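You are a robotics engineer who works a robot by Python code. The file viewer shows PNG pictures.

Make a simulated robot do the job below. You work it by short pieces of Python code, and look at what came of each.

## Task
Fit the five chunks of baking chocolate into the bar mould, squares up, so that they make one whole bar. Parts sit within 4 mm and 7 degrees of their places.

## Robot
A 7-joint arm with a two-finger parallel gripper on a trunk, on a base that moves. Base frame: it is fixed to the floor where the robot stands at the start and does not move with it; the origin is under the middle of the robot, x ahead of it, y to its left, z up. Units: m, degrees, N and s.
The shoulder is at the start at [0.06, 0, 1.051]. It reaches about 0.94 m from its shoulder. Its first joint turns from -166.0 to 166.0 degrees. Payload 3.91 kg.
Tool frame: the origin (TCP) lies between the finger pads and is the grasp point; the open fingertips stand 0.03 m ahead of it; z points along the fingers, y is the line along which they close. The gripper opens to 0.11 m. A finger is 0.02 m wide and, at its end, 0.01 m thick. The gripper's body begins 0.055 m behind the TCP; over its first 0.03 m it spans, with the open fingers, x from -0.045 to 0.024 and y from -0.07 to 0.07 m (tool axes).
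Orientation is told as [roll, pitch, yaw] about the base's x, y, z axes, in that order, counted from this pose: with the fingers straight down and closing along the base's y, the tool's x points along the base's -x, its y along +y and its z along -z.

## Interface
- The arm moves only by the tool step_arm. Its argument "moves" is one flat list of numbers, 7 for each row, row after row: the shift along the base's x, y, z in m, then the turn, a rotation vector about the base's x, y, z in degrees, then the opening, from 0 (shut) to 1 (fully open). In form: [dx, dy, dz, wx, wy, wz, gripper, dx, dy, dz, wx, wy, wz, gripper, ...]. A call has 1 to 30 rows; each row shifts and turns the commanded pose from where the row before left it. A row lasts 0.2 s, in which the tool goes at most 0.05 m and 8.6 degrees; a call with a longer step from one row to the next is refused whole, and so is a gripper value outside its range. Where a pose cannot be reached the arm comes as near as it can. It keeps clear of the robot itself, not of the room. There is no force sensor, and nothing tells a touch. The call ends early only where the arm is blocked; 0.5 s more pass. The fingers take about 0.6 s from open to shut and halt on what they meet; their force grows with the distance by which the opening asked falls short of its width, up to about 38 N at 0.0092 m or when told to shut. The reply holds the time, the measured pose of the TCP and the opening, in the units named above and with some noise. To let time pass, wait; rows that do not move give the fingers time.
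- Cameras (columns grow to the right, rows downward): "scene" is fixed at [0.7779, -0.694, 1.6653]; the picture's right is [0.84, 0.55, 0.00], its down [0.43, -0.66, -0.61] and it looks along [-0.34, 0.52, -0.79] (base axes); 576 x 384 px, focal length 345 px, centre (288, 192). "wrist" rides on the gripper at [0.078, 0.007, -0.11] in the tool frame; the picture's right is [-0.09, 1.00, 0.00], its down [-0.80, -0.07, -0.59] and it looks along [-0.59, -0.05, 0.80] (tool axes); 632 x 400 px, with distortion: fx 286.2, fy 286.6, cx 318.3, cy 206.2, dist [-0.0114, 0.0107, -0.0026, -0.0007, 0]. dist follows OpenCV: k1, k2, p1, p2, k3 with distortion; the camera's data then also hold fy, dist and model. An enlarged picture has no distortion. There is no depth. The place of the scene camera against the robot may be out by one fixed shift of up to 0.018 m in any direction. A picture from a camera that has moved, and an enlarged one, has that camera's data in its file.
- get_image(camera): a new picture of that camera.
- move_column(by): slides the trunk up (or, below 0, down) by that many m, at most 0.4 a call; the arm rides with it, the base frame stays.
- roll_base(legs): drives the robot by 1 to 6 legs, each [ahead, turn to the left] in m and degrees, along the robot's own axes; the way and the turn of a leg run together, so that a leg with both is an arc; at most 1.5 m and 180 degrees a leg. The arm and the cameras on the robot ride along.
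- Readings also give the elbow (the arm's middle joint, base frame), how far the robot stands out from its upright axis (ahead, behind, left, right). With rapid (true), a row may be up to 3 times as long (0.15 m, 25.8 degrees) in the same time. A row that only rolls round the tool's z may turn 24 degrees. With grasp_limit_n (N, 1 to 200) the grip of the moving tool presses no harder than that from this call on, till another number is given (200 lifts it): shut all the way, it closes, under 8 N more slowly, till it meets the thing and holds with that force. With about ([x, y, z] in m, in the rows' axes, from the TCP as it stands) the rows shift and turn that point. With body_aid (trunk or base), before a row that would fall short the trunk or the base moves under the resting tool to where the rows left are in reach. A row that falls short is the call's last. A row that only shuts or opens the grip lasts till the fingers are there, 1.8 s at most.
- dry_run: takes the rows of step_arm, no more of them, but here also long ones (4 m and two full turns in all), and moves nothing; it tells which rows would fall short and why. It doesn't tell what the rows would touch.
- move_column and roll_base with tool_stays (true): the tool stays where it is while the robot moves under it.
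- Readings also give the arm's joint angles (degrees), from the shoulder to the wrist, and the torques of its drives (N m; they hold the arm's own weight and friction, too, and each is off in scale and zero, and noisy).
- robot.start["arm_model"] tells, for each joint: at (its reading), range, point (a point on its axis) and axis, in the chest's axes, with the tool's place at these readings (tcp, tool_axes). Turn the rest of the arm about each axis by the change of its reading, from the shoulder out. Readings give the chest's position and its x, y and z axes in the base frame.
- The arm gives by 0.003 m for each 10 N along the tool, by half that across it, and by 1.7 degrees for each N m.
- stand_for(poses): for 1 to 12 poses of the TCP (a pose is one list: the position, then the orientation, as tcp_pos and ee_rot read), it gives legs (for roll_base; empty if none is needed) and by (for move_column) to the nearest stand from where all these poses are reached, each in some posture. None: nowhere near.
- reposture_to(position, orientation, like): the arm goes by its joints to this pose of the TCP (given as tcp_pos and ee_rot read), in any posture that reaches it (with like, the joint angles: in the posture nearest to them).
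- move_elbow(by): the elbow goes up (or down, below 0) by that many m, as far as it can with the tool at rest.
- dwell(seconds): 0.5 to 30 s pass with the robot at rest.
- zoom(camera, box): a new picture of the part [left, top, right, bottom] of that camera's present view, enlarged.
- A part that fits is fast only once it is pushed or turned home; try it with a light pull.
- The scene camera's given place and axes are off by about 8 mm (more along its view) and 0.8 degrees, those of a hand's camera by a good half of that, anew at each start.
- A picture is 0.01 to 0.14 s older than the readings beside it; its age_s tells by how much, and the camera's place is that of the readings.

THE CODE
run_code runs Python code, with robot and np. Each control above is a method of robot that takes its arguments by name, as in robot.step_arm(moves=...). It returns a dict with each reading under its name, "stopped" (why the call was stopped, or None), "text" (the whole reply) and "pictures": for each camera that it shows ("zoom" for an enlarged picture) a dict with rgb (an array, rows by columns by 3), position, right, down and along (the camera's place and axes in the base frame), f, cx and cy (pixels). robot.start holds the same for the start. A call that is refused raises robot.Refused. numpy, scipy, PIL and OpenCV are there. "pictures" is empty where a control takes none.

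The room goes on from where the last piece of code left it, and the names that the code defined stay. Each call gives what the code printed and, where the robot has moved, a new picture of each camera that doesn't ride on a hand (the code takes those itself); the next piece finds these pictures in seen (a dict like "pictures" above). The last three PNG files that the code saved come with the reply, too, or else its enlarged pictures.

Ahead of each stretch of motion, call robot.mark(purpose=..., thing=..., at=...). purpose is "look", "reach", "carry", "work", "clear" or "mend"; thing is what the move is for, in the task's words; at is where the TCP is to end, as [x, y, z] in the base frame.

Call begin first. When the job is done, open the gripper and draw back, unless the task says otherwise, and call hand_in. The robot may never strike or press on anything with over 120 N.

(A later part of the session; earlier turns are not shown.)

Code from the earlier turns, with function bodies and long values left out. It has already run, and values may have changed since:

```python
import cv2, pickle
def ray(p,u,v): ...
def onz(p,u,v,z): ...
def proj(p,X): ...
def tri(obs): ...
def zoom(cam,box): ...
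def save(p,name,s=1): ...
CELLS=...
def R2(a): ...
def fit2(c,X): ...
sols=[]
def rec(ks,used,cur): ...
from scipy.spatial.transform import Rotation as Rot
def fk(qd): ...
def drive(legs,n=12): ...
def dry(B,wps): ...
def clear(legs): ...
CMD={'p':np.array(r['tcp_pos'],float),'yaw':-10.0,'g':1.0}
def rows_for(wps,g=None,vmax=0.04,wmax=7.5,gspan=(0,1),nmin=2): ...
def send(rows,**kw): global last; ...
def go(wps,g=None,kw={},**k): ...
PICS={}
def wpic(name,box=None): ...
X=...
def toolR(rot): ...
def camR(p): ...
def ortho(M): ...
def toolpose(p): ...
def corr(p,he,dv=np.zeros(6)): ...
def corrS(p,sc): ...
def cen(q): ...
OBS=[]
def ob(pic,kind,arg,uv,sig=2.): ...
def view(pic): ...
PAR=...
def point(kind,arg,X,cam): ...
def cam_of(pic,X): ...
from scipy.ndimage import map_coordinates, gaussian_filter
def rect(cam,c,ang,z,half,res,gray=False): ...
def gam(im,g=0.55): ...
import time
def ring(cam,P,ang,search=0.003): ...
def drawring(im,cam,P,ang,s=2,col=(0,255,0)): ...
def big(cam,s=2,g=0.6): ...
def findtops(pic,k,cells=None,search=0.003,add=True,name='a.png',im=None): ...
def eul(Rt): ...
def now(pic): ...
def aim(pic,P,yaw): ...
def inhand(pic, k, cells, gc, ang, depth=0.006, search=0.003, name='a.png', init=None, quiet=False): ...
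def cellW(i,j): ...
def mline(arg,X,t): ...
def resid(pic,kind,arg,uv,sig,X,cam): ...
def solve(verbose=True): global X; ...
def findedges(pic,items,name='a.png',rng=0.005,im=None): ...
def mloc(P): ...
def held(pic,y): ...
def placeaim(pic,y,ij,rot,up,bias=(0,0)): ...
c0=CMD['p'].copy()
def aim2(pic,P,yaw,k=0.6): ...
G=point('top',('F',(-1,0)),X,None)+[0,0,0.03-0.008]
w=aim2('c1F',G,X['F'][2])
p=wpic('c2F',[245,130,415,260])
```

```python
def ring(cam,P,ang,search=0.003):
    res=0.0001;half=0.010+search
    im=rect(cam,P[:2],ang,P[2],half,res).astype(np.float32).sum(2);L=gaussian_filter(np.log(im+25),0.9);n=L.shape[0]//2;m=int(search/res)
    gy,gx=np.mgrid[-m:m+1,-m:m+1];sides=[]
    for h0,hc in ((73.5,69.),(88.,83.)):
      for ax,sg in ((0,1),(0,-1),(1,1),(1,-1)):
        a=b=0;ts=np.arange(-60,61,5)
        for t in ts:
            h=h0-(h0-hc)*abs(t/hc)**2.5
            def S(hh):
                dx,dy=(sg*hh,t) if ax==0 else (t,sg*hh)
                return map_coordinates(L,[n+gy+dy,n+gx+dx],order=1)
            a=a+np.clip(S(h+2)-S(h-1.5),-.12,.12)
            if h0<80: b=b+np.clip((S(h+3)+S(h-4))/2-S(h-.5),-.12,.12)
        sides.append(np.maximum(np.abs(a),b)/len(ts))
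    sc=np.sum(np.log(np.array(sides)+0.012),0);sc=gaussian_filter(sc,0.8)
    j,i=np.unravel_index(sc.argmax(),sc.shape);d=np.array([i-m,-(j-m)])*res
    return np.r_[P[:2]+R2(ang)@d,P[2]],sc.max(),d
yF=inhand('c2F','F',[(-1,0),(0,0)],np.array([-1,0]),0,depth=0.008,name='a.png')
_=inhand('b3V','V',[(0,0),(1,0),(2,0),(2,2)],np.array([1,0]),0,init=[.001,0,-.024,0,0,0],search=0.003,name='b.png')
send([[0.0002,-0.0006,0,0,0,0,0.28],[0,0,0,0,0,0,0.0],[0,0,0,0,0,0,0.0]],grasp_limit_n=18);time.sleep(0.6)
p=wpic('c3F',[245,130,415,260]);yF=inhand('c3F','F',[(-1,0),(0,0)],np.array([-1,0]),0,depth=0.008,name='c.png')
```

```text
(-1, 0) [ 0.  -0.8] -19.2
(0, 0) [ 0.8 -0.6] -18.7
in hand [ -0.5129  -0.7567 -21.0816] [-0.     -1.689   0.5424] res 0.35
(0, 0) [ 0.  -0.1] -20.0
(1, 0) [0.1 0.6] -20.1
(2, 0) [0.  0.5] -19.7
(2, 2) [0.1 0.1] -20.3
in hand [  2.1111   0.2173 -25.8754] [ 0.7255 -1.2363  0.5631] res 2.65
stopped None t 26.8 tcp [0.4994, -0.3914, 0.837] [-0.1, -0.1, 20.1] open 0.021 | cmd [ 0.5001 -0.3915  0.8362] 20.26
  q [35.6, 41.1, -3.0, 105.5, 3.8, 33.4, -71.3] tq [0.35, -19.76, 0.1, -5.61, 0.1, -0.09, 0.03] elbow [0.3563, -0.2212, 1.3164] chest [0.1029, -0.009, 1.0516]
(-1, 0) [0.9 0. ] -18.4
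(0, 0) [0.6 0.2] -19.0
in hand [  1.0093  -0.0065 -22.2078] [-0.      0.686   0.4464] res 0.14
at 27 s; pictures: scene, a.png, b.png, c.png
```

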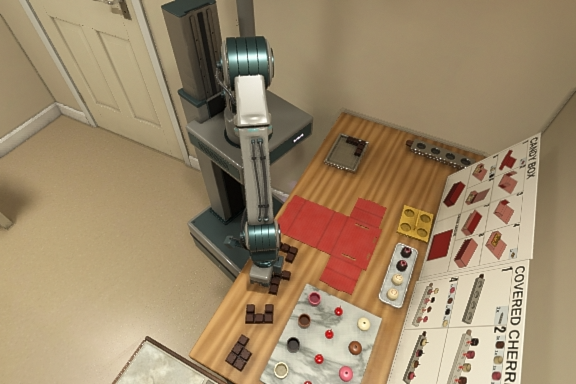

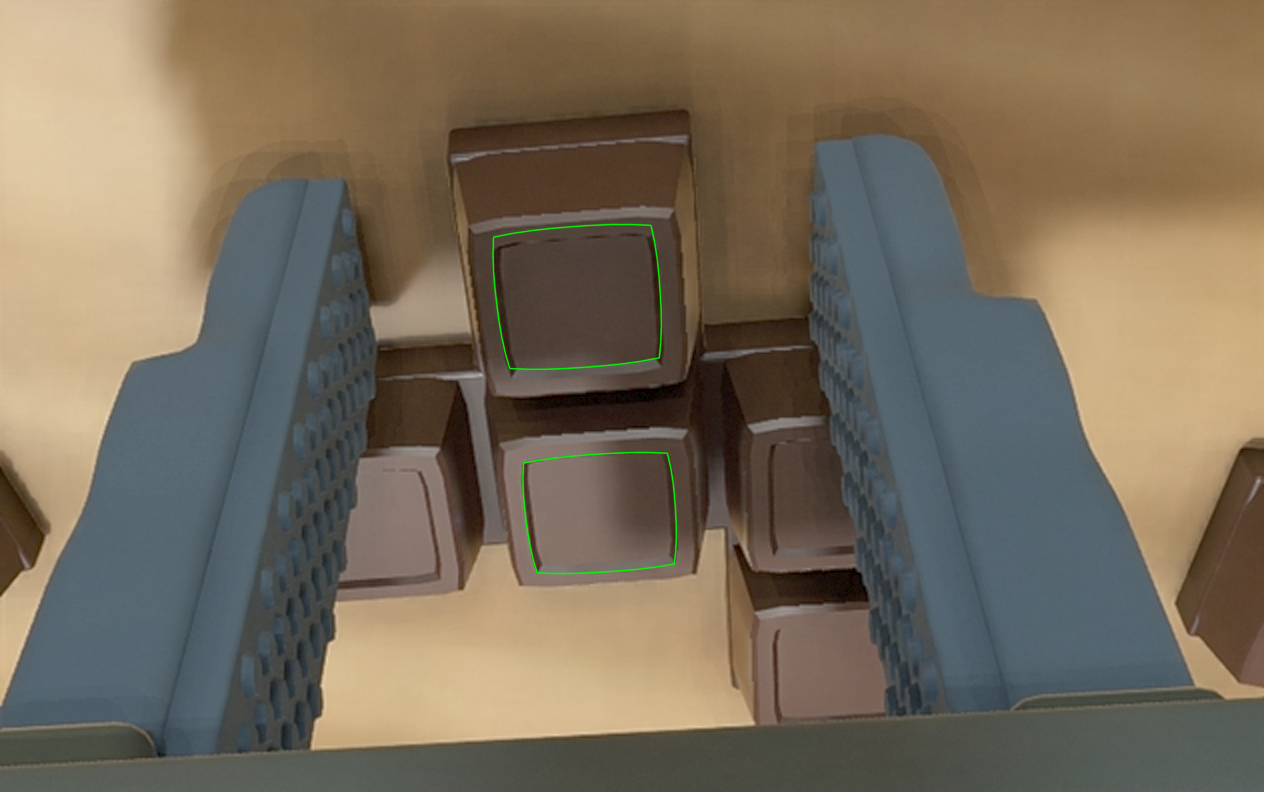

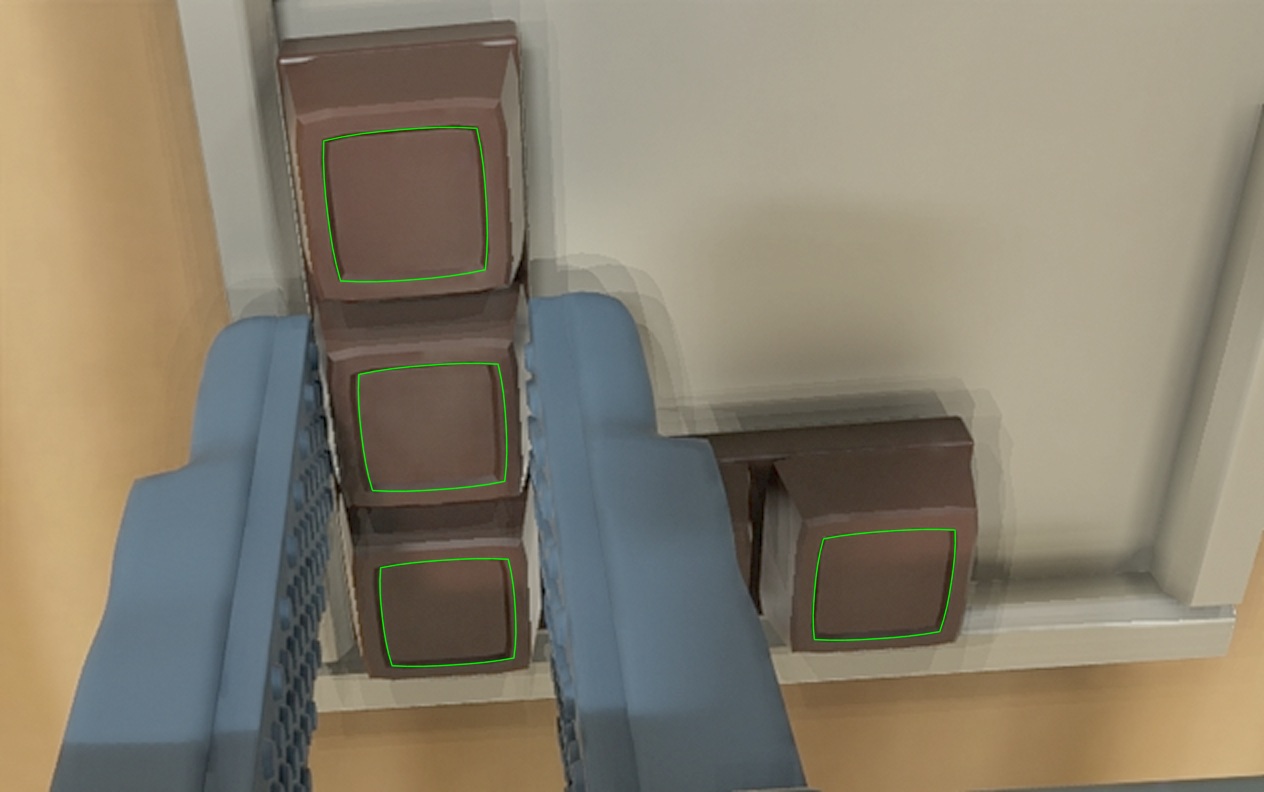

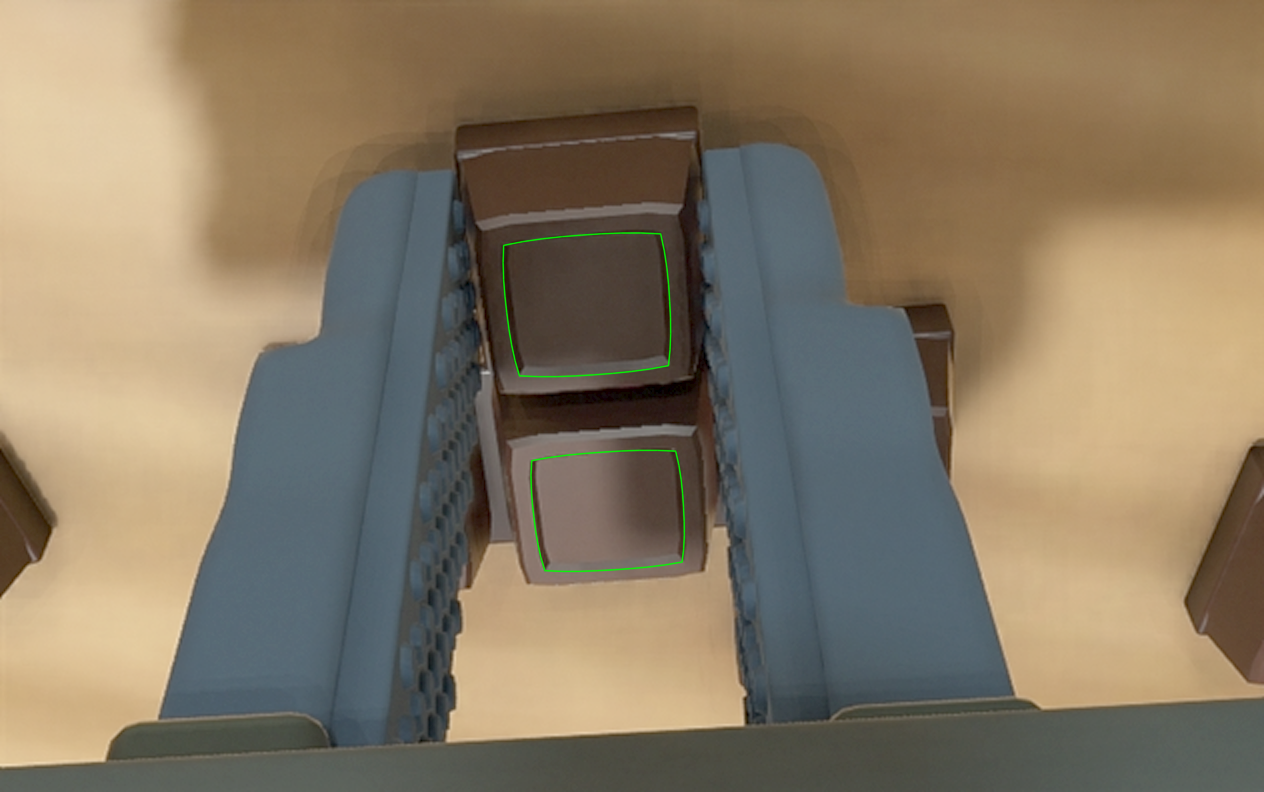

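```python
def handfor(y,ij,rot):
    yaw=X['mo'][2]+rot-y[5];return cellW(*ij)-R2(yaw)@y[:2],yaw
yF0=yF.copy();yF0[5]=0.2
tg,yw=handfor(yF0,(1,3),90);print(tg,yw)
robot.mark(purpose='carry',thing='F-shaped chunk of chocolate',at=[float(tg[0]),float(tg[1]),0.845])
c0=CMD['p'].copy()
go([(c0[0],c0[1],0.865,CMD['yaw']),(0.53,-0.30,0.90,30),(0.54,-0.05,0.91,65),(tg[0]+0.006,tg[1]-0.015,0.89,yw-2),(tg[0],tg[1],0.867,yw)],vmax=0.035)
time.sleep(1.0)
p=wpic('d1');save(big(p),'b.png');print(now('d1'))
p=wpic('d1F',[245,130,415,260]);yF=inhand('d1F','F',[(-1,0),(0,0)],np.array([-1,0]),0,init=yF0,search=0.002,name='a.png')
```

```text
[0.4473 0.1675] 97.43197129718564
stopped None t 31.6 tcp [0.4475, 0.1673, 0.8689] [0.1, 0.1, 97.3] open 0.0212 | cmd [0.4473 0.1675 0.867 ] 97.43
  q [-27.8, 23.7, 17.3, 136.5, -18.7, 21.9, -46.1] tq [0.26, -13.81, 1.32, -3.78, 0.11, -0.06, 0.01] elbow [0.3371, 0.0507, 1.3848] chest [0.1039, -0.0092, 1.0512]
(array([0.4481, 0.1682, 0.8681]), array([-0.0131,  0.048 , 97.2458]))
(-1, 0) [-0.1  0.7] -18.6
(0, 0) [-1.4  0.1] -18.1
in hand [  1.6139   0.6465 -23.4699] [-0.      3.4804 -1.3521] res 0.54
at 32 s; pictures: scene, b.png, a.png
```

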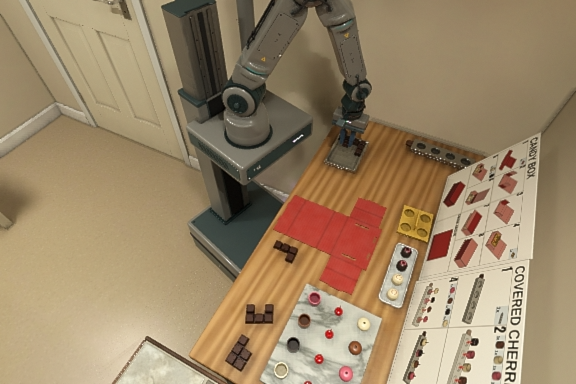

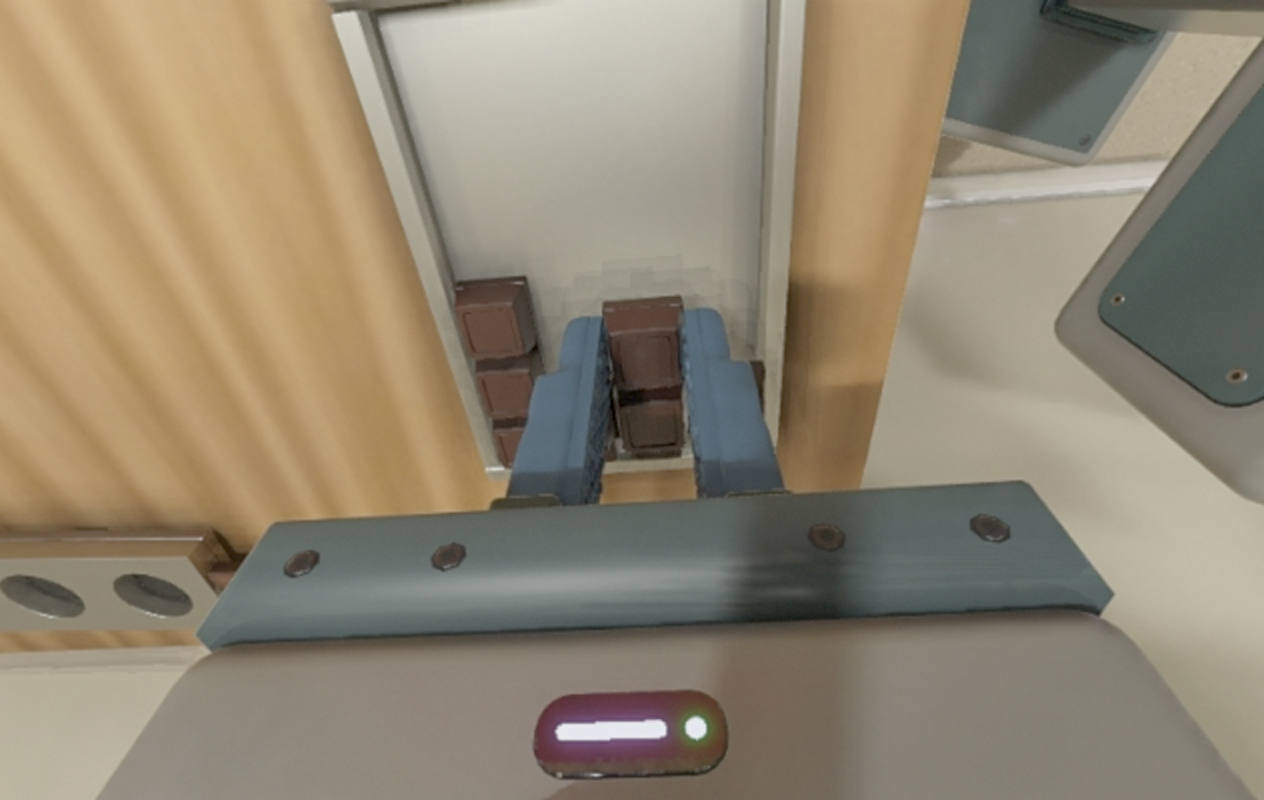

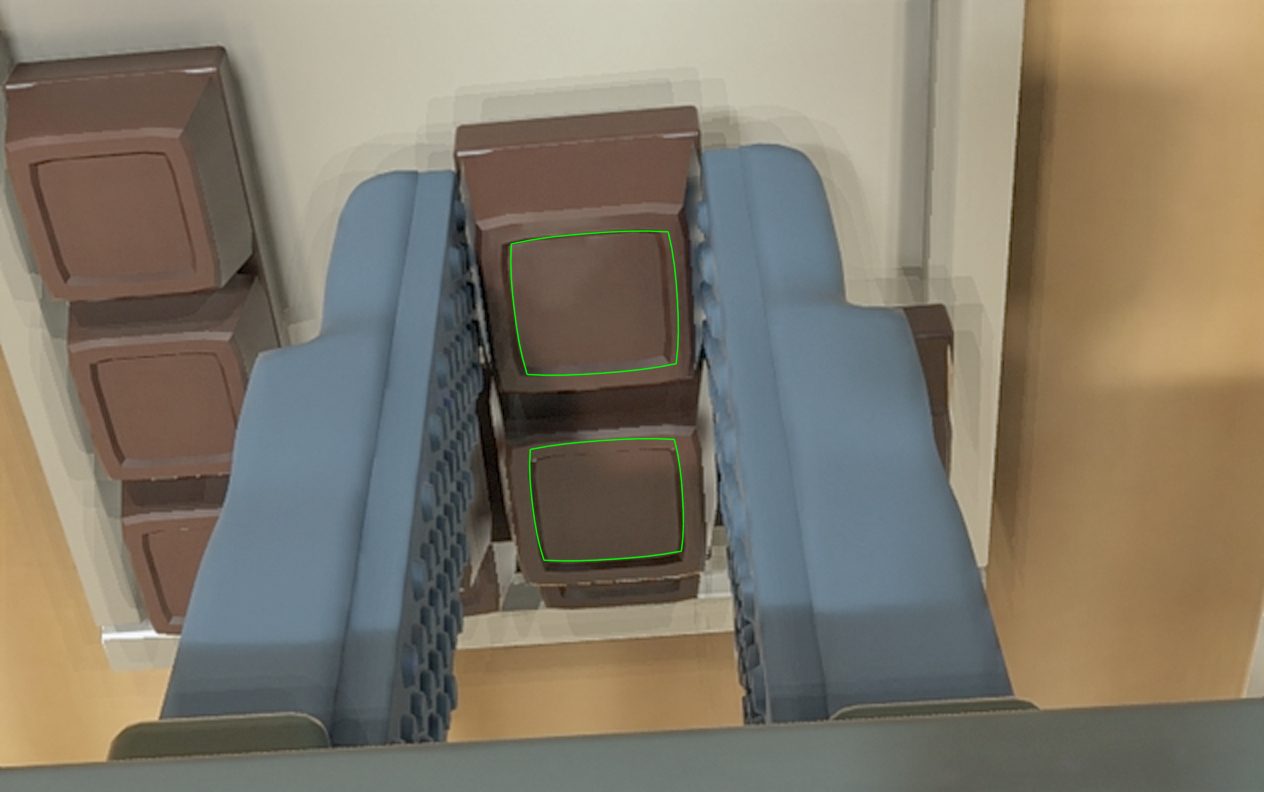

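```python
PAR['fl']=([0.008],[0.001]);X['fl']=np.array([0.008])
_point=point
def point(kind,arg,X,cam):
    P=_point(kind,arg,X,cam)
    if kind in('top','bot') and len(arg[0])==2: P[2]+=X['fl'][0]
    return P
SOL={k:(v[0]*90,v[1]) for k,v in sols[0].items()}
def addplaced(k):
    rot,ij=SOL[k];CELLS[k+'2']=CELLS[k];PAR[k+'2']=([*cellW(*ij),X['mo'][2]+rot],[.003,.003,1.0]);X[k+'2']=np.array(PAR[k+'2'][0])
def report(k):
    rot,ij=SOL[k];out=[]
    for c in CELLS[k]:
        m=np.rint(R2(rot)@c+ij);out.append((tuple(int(v) for v in m),tuple(float(v) for v in np.round(R2(-X['mo'][2])@(point('top',(k+'2',c),X,None)[:2]-cellW(*m))*1000,1))))
    print(k,'turn',round((X[k+'2'][2]-X['mo'][2]-rot+180)%360-180,2),out)
addplaced('V')
p=wpic('d1M',[155,0,475,255])
im=findedges('d1M',[(0,1,[-.8,-.5,-.2,.1,.4,.7,.92]),(0,-1,[-.8,-.5,-.2,.1]),(1,1,[.25,.05,-.15])],name='b.png',rng=0.003)
p=wpic('d1V',[215,125,355,245]);_=findtops('d1V','V2',[(0,0),(1,0)],search=0.002,name='a.png')
solve(['he','zt','mo','md','fl','vd1']);report('V')
def drawpiece(im,cam,W,cells,col=(0,255,255)):
    # W(x,y,z): chunk coordinates (cells, cells, m below top) -> world
    for c in cells:
        t=np.linspace(-1,1,7);sd=np.c_[(73.5-4.5*np.abs(t)**2.5)*1e-4,t*0.0069]/X['s'][0];xy=np.vstack([sd@R2(a).T for a in (0,90,180,270)])+c
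        uv=(proj(cam,[W(*q,0) for q in xy])+0.5)*2-0.5;cv2.polylines(im,[np.rint(uv*16).astype(np.int32)],True,(0,255,0),1,cv2.LINE_AA,4)
        h=X['hb'][0]/X['s'][0]
        for d in ((1,0),(0,1),(-1,0),(0,-1)):
            if (c[0]+d[0],c[1]+d[1]) in cells: continue
            n_=np.array([-d[1],d[0]]);ab=[np.array(c)+np.array(d)*h+n_*h*s_ for s_ in(-1,1)]
            uv=(proj(cam,[W(*q,-X['H'][0]) for q in ab])+0.5)*2-0.5;cv2.polylines(im,[np.rint(uv*16).astype(np.int32)],False,col,1,cv2.LINE_AA,4)
def showheld(pic,k,gc,y,name):
    cam=cam_of(pic,X);Rh=cam['Rt']@np.diag([-1.,1,-1]);s=X['s'][0];Rp=Rot.from_euler('xyz',y[3:],degrees=True)
    im=big(cam);drawpiece(im,cam,lambda a,b,z:cam['T']+Rh@(y[:3]+Rp.apply([(a-gc[0])*s,(b-gc[1])*s,z])),CELLS[k]);save(im,name)
yF=np.array([0.0008,0.0,-0.0221,0,0,0.2]);showheld('d1F','F',(-1,0),yF,'c.png')
w=placeaim('d1F',yF,(1,3),90,0.0)
```

```text
0 1 [np.float64(1.2), np.float64(1.1), np.float64(1.1), np.float64(1.0), np.float64(0.9), np.float64(0.9), np.float64(0.7)]
0 -1 [np.float64(-0.3), np.float64(-0.3), np.float64(-0.2)]
1 1 [np.float64(0.5), np.float64(0.9), np.float64(1.1)]
d1V V2 (0, 0) [-0.1 -1.3] -20.8
d1V V2 (1, 0) [-0.1 -1.3] -20.9
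he [ 0.0036 -0.0012 -0.0026  0.3542 -0.0445 -0.0762] +- [0.0006 0.0003 0.0009 0.1039 0.1355 0.0997]
zt [0.7993] +- [0.0011]
mo [0.4606 0.1584 7.6291] +- [0.0003 0.0003 0.1123]
md [0.056  0.08   0.0155] +- [0.0002 0.0002 0.0005]
fl [0.0079] +- [0.0009]
vd1 [-0.0005 -0.0002 -0.0006  0.0042  0.0217 -0.0195] +- [0.0004 0.0005 0.0004 0.0962 0.0993 0.0937]
rms 0.4032154944308332
V turn -0.06 [((3, 3), (0.6, -0.5)), ((3, 4), (0.6, -0.5)), ((3, 5), (0.7, -0.5)), ((2, 5), (0.7, -0.5)), ((1, 5), (0.7, -0.5))]
to go (mould axes, mm) [ -0.2945  -0.1304 -22.6861] turn 0.2 tilt [0.008 0.041]
at 32 s; pictures: b.png, a.png, c.png
```

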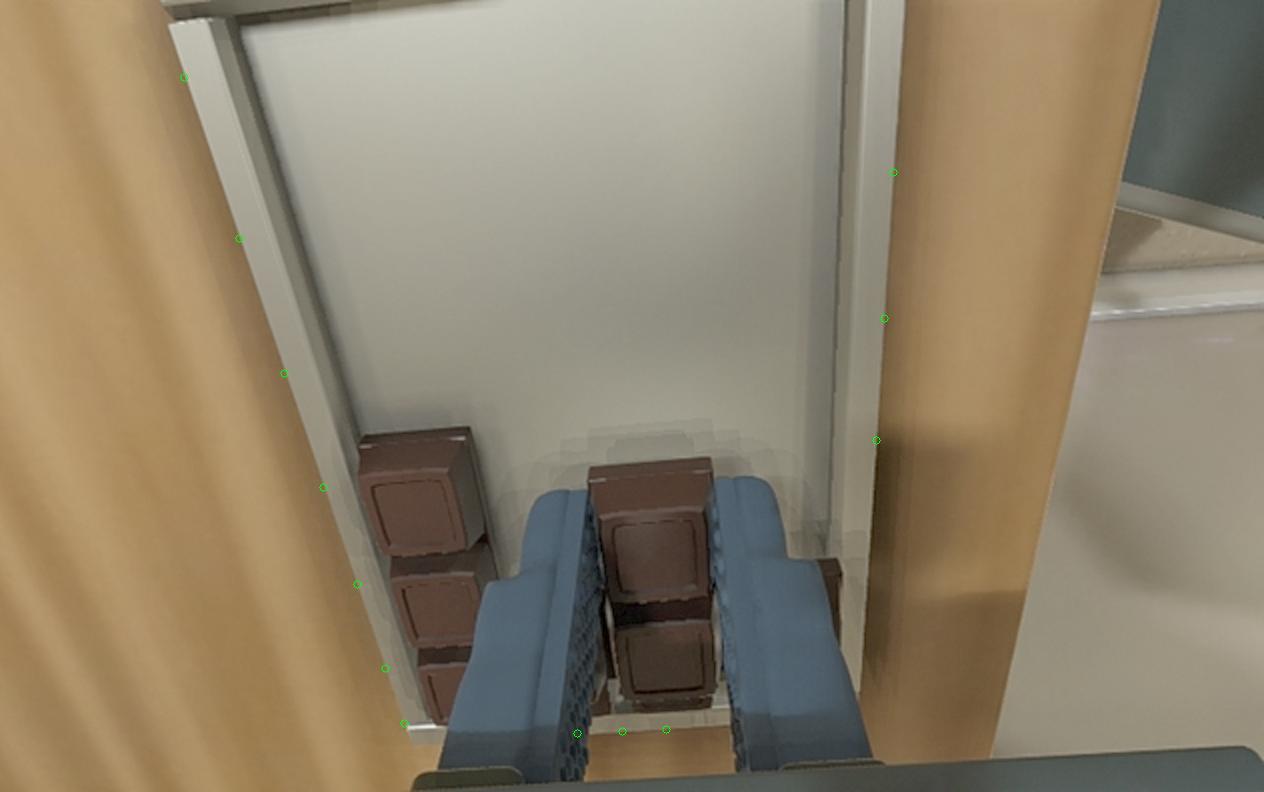

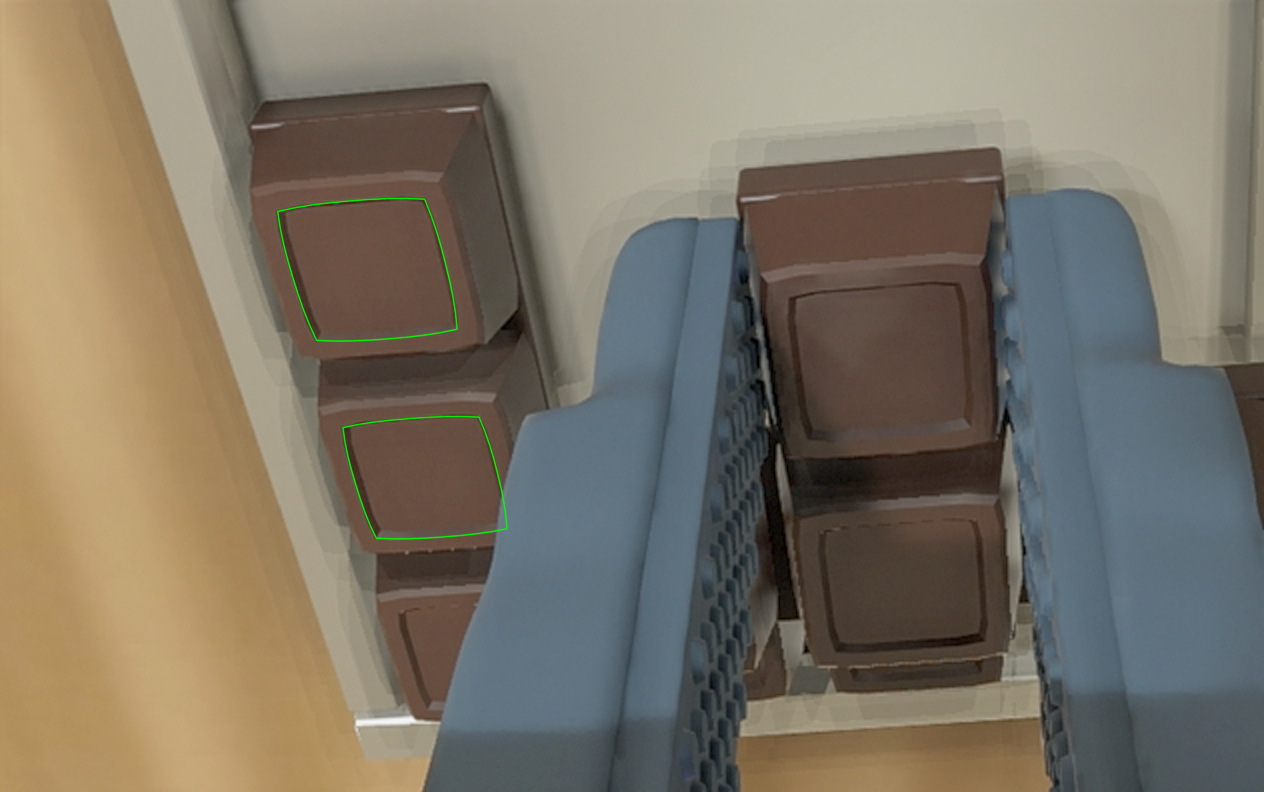

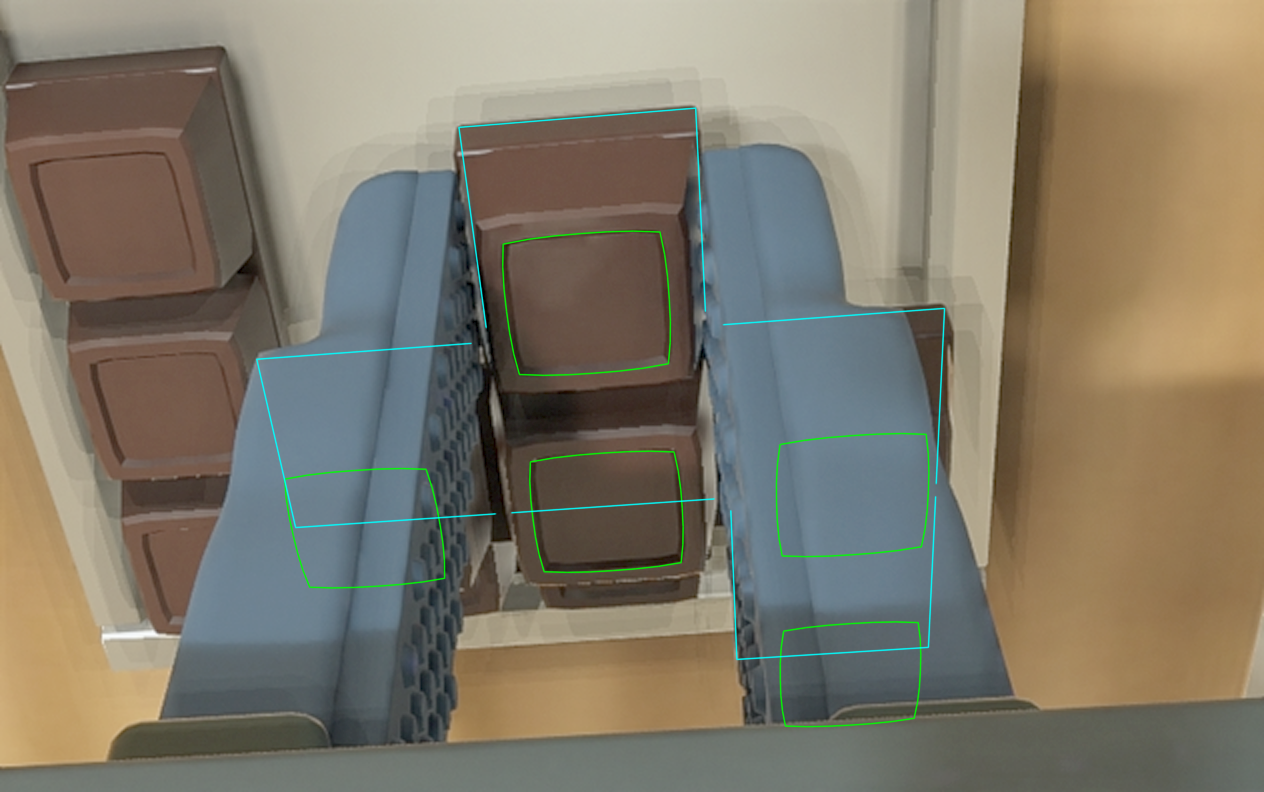

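```python
FL=0.008
w=placeaim('d1F',yF,(1,3),90,0.009,bias=(0.0003,0))
go([w],vmax=0.006);time.sleep(1.0)
p=wpic('d2F',[245,130,415,260]);p=wpic('d2M',[155,0,475,255]);p=wpic('d2V',[205,135,345,255])
im=findedges('d2M',[(0,1,[-.7,-.45,-.2,.1,.4,.7,.92]),(0,-1,[-.5,-.2,.1]),(1,1,[.05,-.15])],name='b.png',rng=0.003)
_=findtops('d2V','V2',[(0,0),(1,0)],search=0.002,name='a.png')
solve(['zt','mo','fl','vd2']);report('V');showheld('d2F','F',(-1,0),yF,'c.png')
w=placeaim('d2F',yF,(1,3),90,0.0)
```

```text
to go (mould axes, mm) [  0.0055  -0.1304 -13.6861] turn 0.2 tilt [0.008 0.041]
stopped None t 32.9 tcp [0.4472, 0.1657, 0.854] [0.1, 0.1, 97.7] open 0.0212 | cmd [0.4474 0.1674 0.8533] 97.63
  q [-29.3, 25.7, 15.6, 136.7, -20.4, 19.7, -45.1] tq [-0.4, -13.96, 0.8, -3.6, -0.01, -0.03, 0.09] elbow [0.3458, 0.0549, 1.3787] chest [0.104, -0.009, 1.0512]
0 1 [np.float64(-0.1), np.float64(-0.1), np.float64(-0.1), np.float64(-0.1), np.float64(-0.2), np.float64(-0.1), np.float64(-0.3)]
0 -1 [np.float64(-0.3), np.float64(-0.3), np.float64(-0.2)]
1 1 [np.float64(-0.3), np.float64(-0.2)]
d2V V2 (0, 0) [0.  0.1] -19.0
d2V V2 (1, 0) [-1.6  0.1] -19.3
zt [0.7993] +- [0.001]
mo [0.4606 0.1583 7.629 ] +- [0.0003 0.0003 0.1102]
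fl [0.0068] +- [0.001]
vd2 [-0.0001 -0.      0.0004  0.0146 -0.01    0.0065] +- [0.0003 0.0004 0.0004 0.0967 0.0983 0.0912]
rms 0.4581888996023734
  big ('d2V', 'top', ('V2', (1, 0))) [0.6232 3.8598]
V turn -0.33 [((3, 3), (1.0, -0.0)), ((3, 4), (1.1, -0.0)), ((3, 5), (1.2, -0.0)), ((2, 5), (1.2, 0.1)), ((1, 5), (1.2, 0.3))]
to go (mould axes, mm) [-0.1714  0.4972 -9.8038] turn -0.27 tilt [-0.0755  0.0313]
at 33 s; pictures: scene, b.png, a.png, c.png
```

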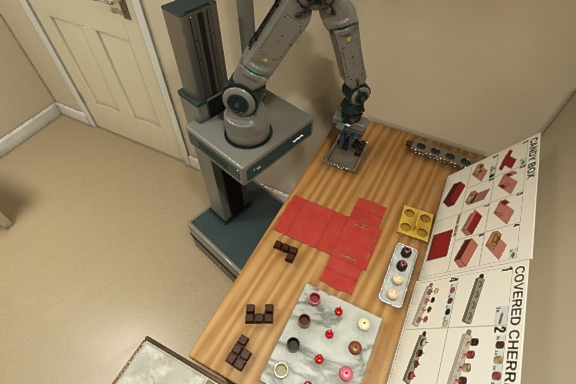

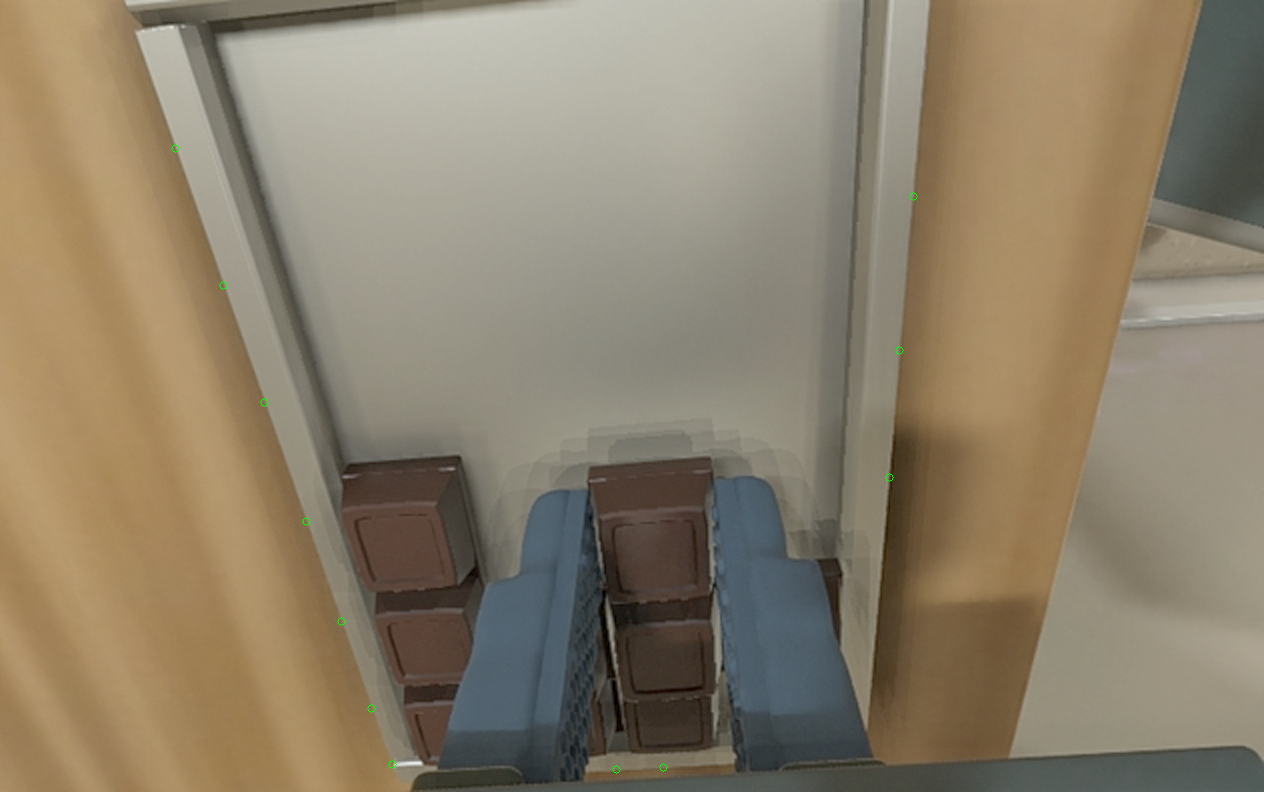

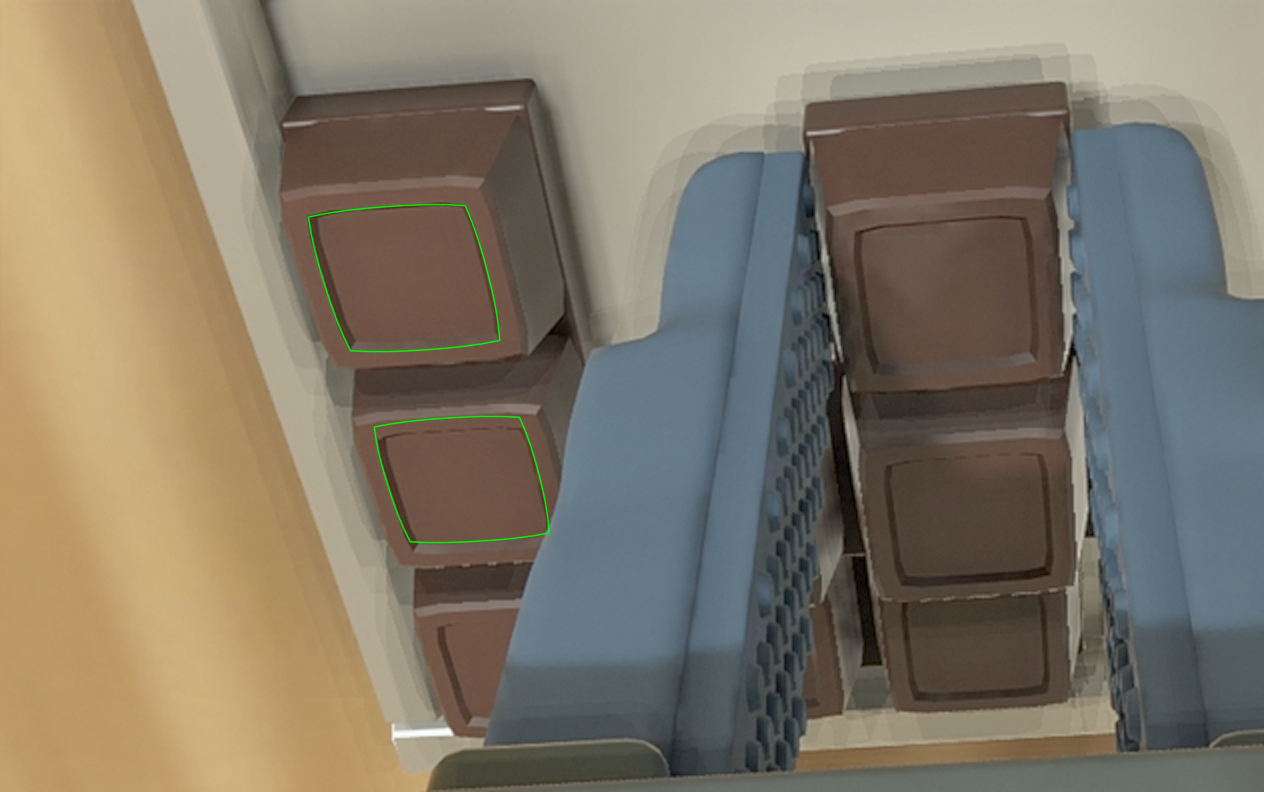

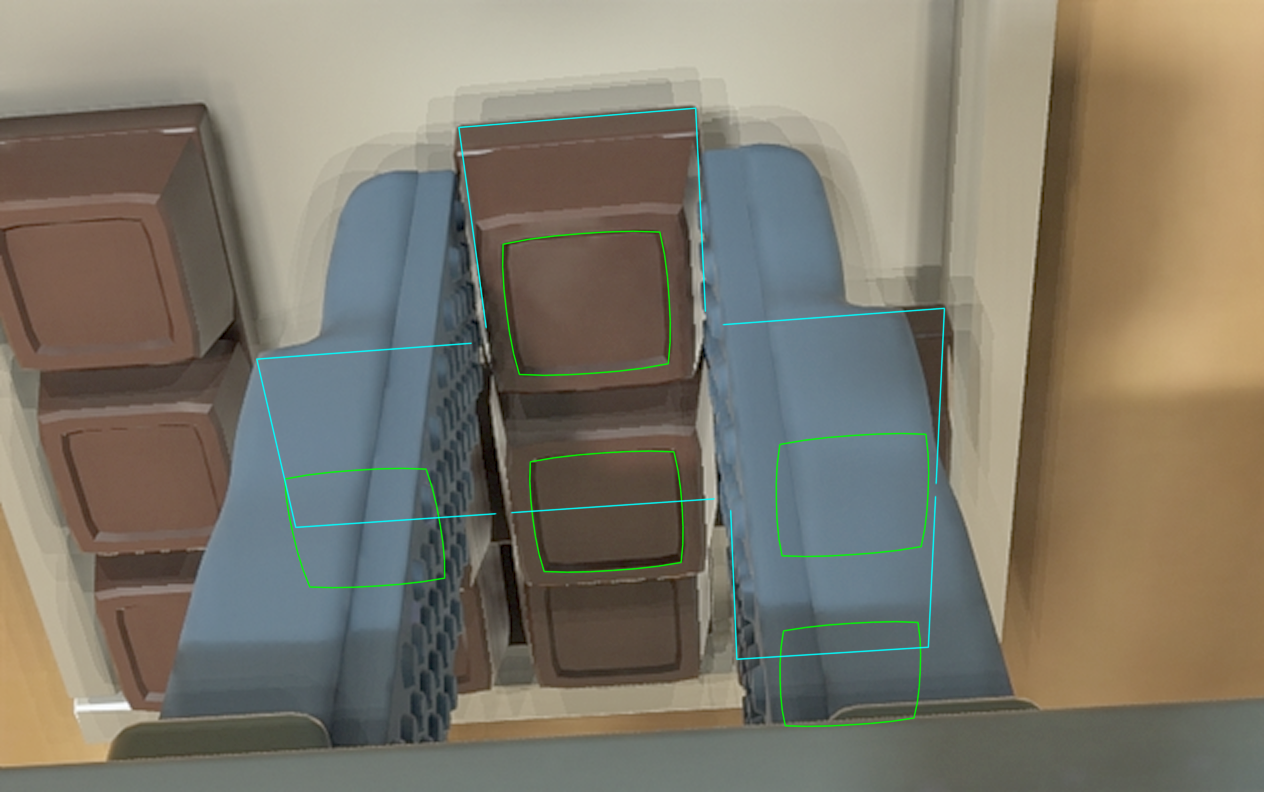

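```python
def drop(pic,arg): OBS[:]=[o for o in OBS if not(o[0]==pic and o[2]==arg)]
drop('d2V',('V2',(1,0)));solve(['fl','vd2']);report('V')
w=placeaim('d2F',yF,(1,3),90,0.0,bias=(0.0001,-0.0001))
go([w],vmax=0.004);time.sleep(1.0)
p=wpic('d3F',[245,130,415,260]);p=wpic('d3M',[155,0,475,255])
im=findedges('d3M',[(0,1,[-.7,-.45,-.2,.1,.4,.7]),(0,-1,[-.5,-.2,.1])],name='b.png',rng=0.003)
_=findtops('d3F','V2',[(0,0)],search=0.001,add=False,name='a.png')
showheld('d3F','F',(-1,0),yF,'c.png')
w=placeaim('d3F',yF,(1,3),90,0.0)
```

```text
fl [0.0079] +- [0.0009]
vd2 [-0.     -0.0001  0.0003 -0.0015 -0.0002 -0.0141] +- [0.0003 0.0004 0.0004 0.0964 0.0981 0.0926]
rms 0.38572148671338674
V turn -0.1 [((3, 3), (0.6, -0.5)), ((3, 4), (0.6, -0.5)), ((3, 5), (0.6, -0.5)), ((2, 5), (0.6, -0.4)), ((1, 5), (0.6, -0.4))]
to go (mould axes, mm) [-0.1339  0.4979 -9.6342] turn -0.24 tilt [-0.0636  0.0458]
stopped None t 34.2 tcp [0.4486, 0.1683, 0.8438] [0.2, 0.1, 97.4] open 0.0212 | cmd [0.4472 0.1679 0.8437] 97.39
  q [-30.5, 27.2, 14.3, 136.7, -21.2, 18.2, -43.8] tq [-0.28, -14.41, 1.42, -3.74, 0.09, 0.04, 0.08] elbow [0.3553, 0.0605, 1.3706] chest [0.104, -0.0092, 1.0513]
0 1 [np.float64(-0.5), np.float64(-0.4), np.float64(-0.3), np.float64(-0.2), np.float64(-0.1), np.float64(0.1)]
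0 -1 [np.float64(0.2), np.float64(0.1), np.float64(-0.0)]
d3F V2 (0, 0) [0.3 0.1] -24.5
to go (mould axes, mm) [-0.047   1.0117  0.2322] turn 0.05 tilt [0.0675 0.0971]
at 34 s; pictures: scene, b.png, a.png, c.png
```

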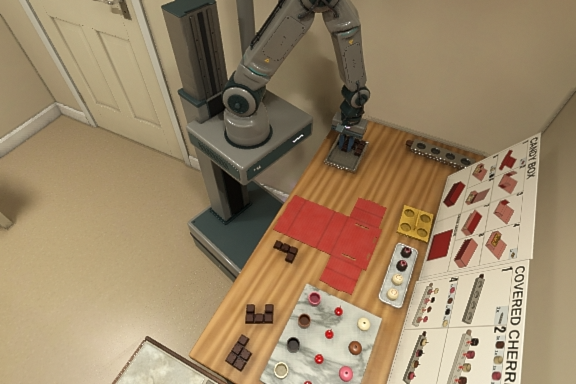

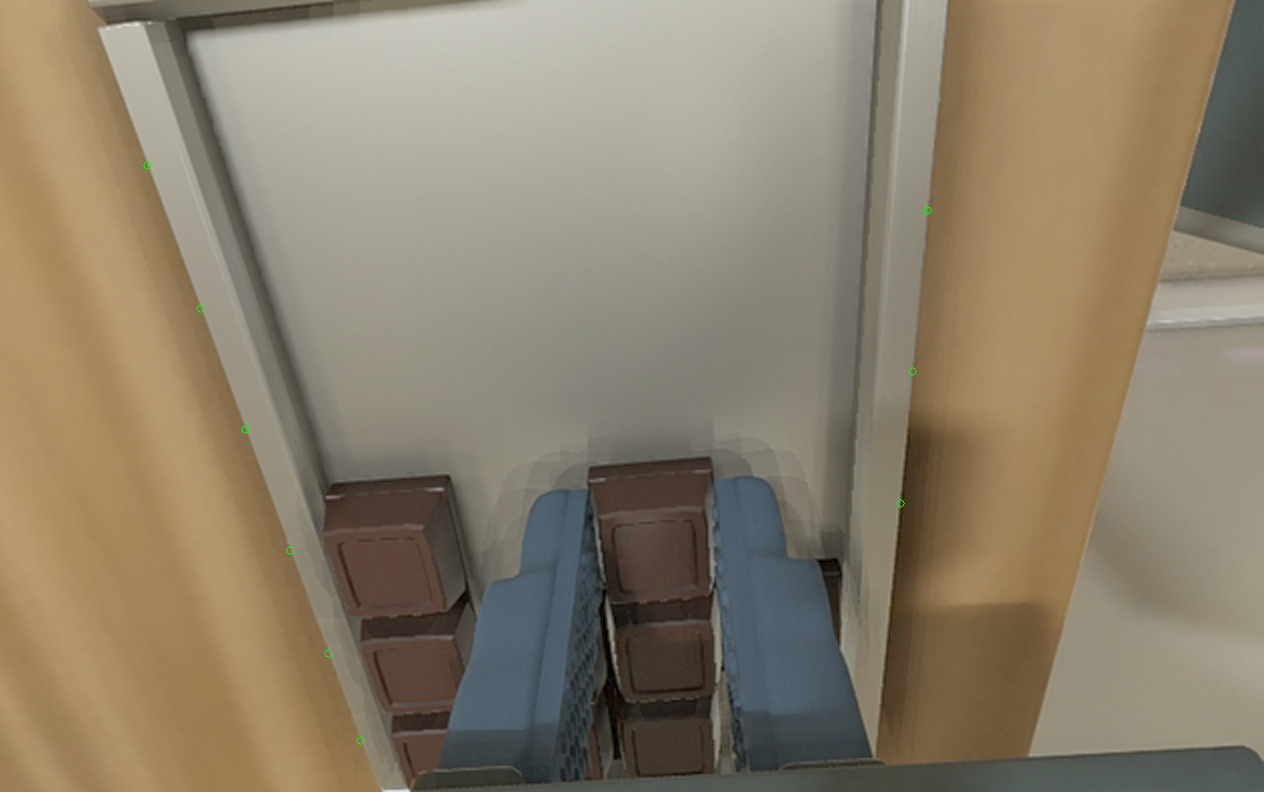

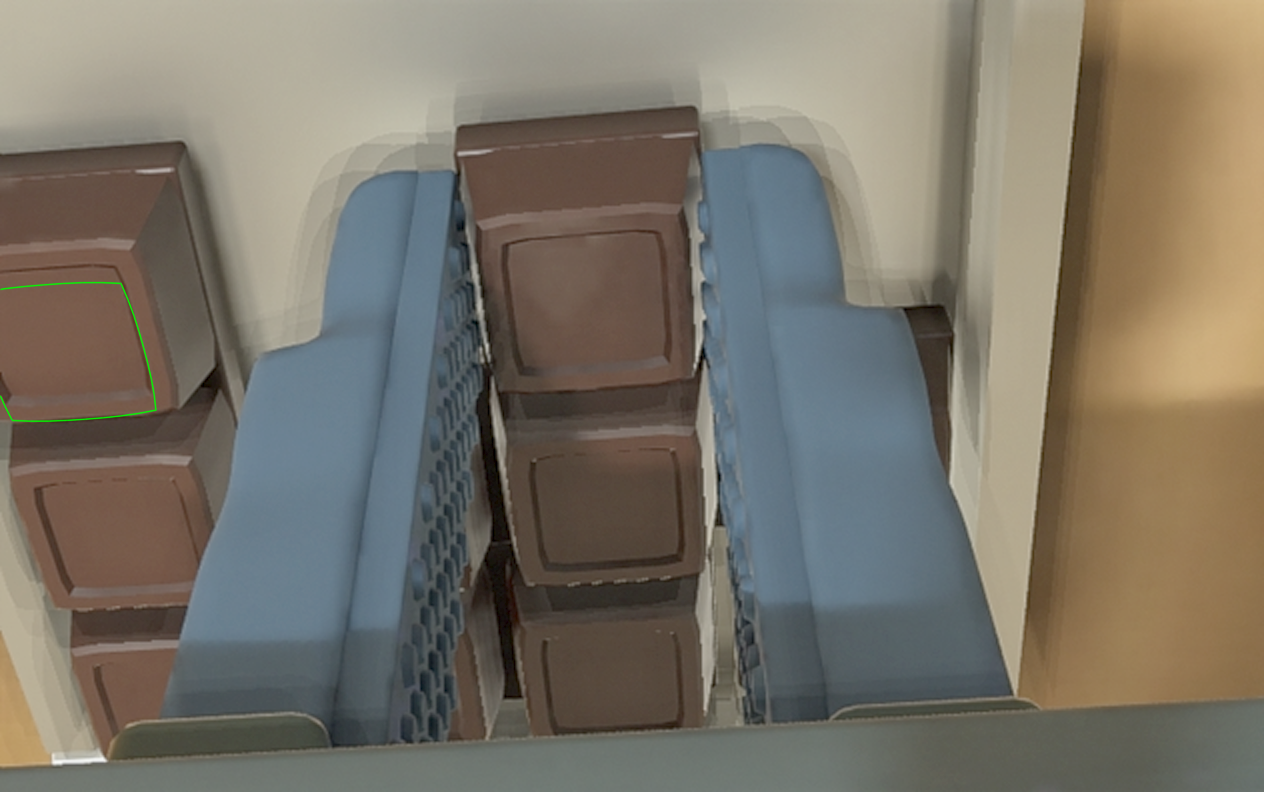

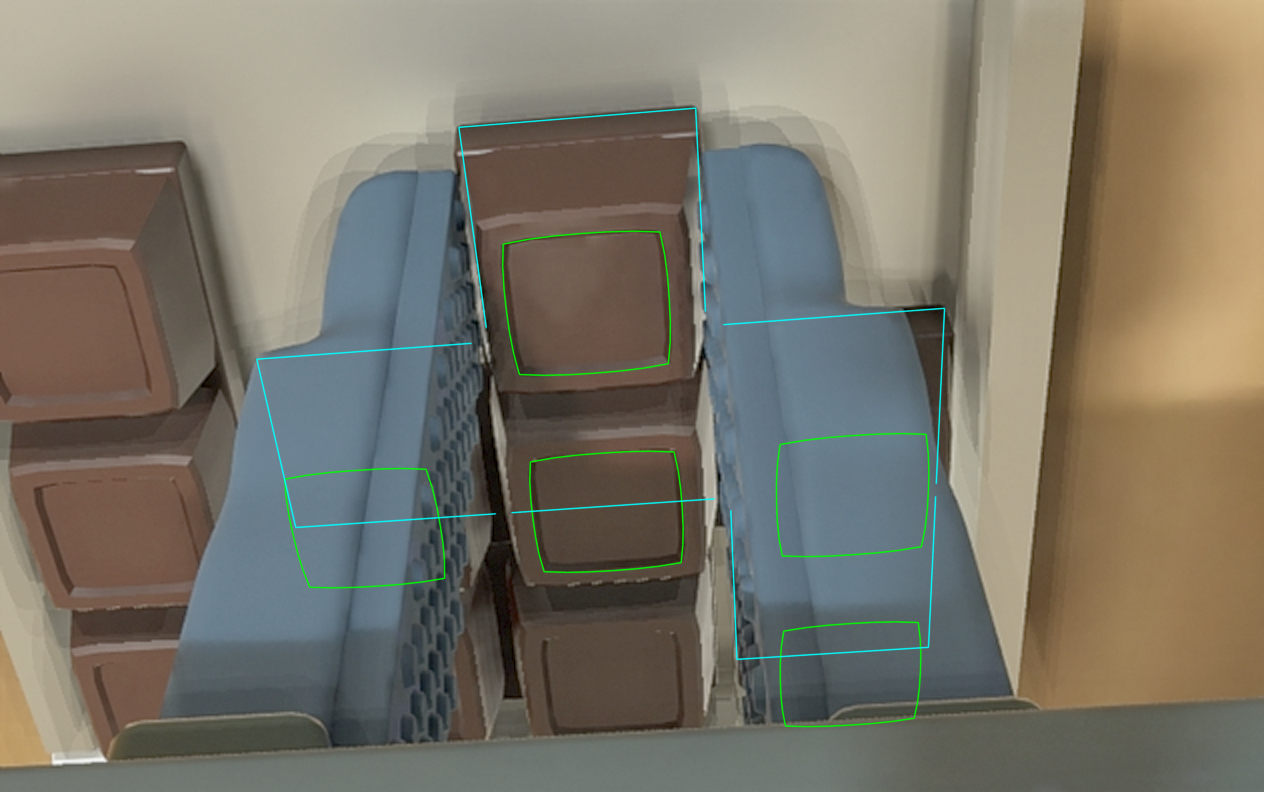

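```python
for k in PAR:
    if k[0]=='v' and k!='vw0': PAR[k]=(np.zeros(6),[.0009]*3+[.1]*3)
PAR['vd3']=(np.zeros(6),[.0009]*3+[.1]*3);X['vd3']=np.r_[R2(X['mo'][2])@[0,0.0016],0,0,0,0]
p=wpic('d3V',[205,140,345,260]);_=findtops('d3V','V2',[(0,0),(1,0)],search=0.0008,name='a.png')
solve(['he','zt','fl','vd3']);report('V');w=placeaim('d3F',yF,(1,3),90,0.0)
```

```text
d3V V2 (0, 0) [0.2 0.1] -18.7
d3V V2 (1, 0) [ 0.  -0.1] -19.6
he [ 0.0036 -0.0011 -0.0025  0.4275 -0.0749 -0.066 ] +- [0.0006 0.0004 0.001  0.1084 0.1319 0.1106]
zt [0.7991] +- [0.0012]
fl [0.0078] +- [0.0008]
vd3 [-0.0001  0.0009  0.0001 -0.006  -0.0161  0.0672] +- [0.0004 0.0005 0.0005 0.098  0.0992 0.0988]
rms 0.35537923068848676
V turn -0.33 [((3, 3), (0.6, -0.6)), ((3, 4), (0.8, -0.6)), ((3, 5), (0.9, -0.6)), ((2, 5), (0.9, -0.4)), ((1, 5), (0.9, -0.3))]
to go (mould axes, mm) [-0.0309  0.0445 -0.0928] turn -0.03 tilt [0.0523 0.1052]
at 34 s; pictures: a.png
```

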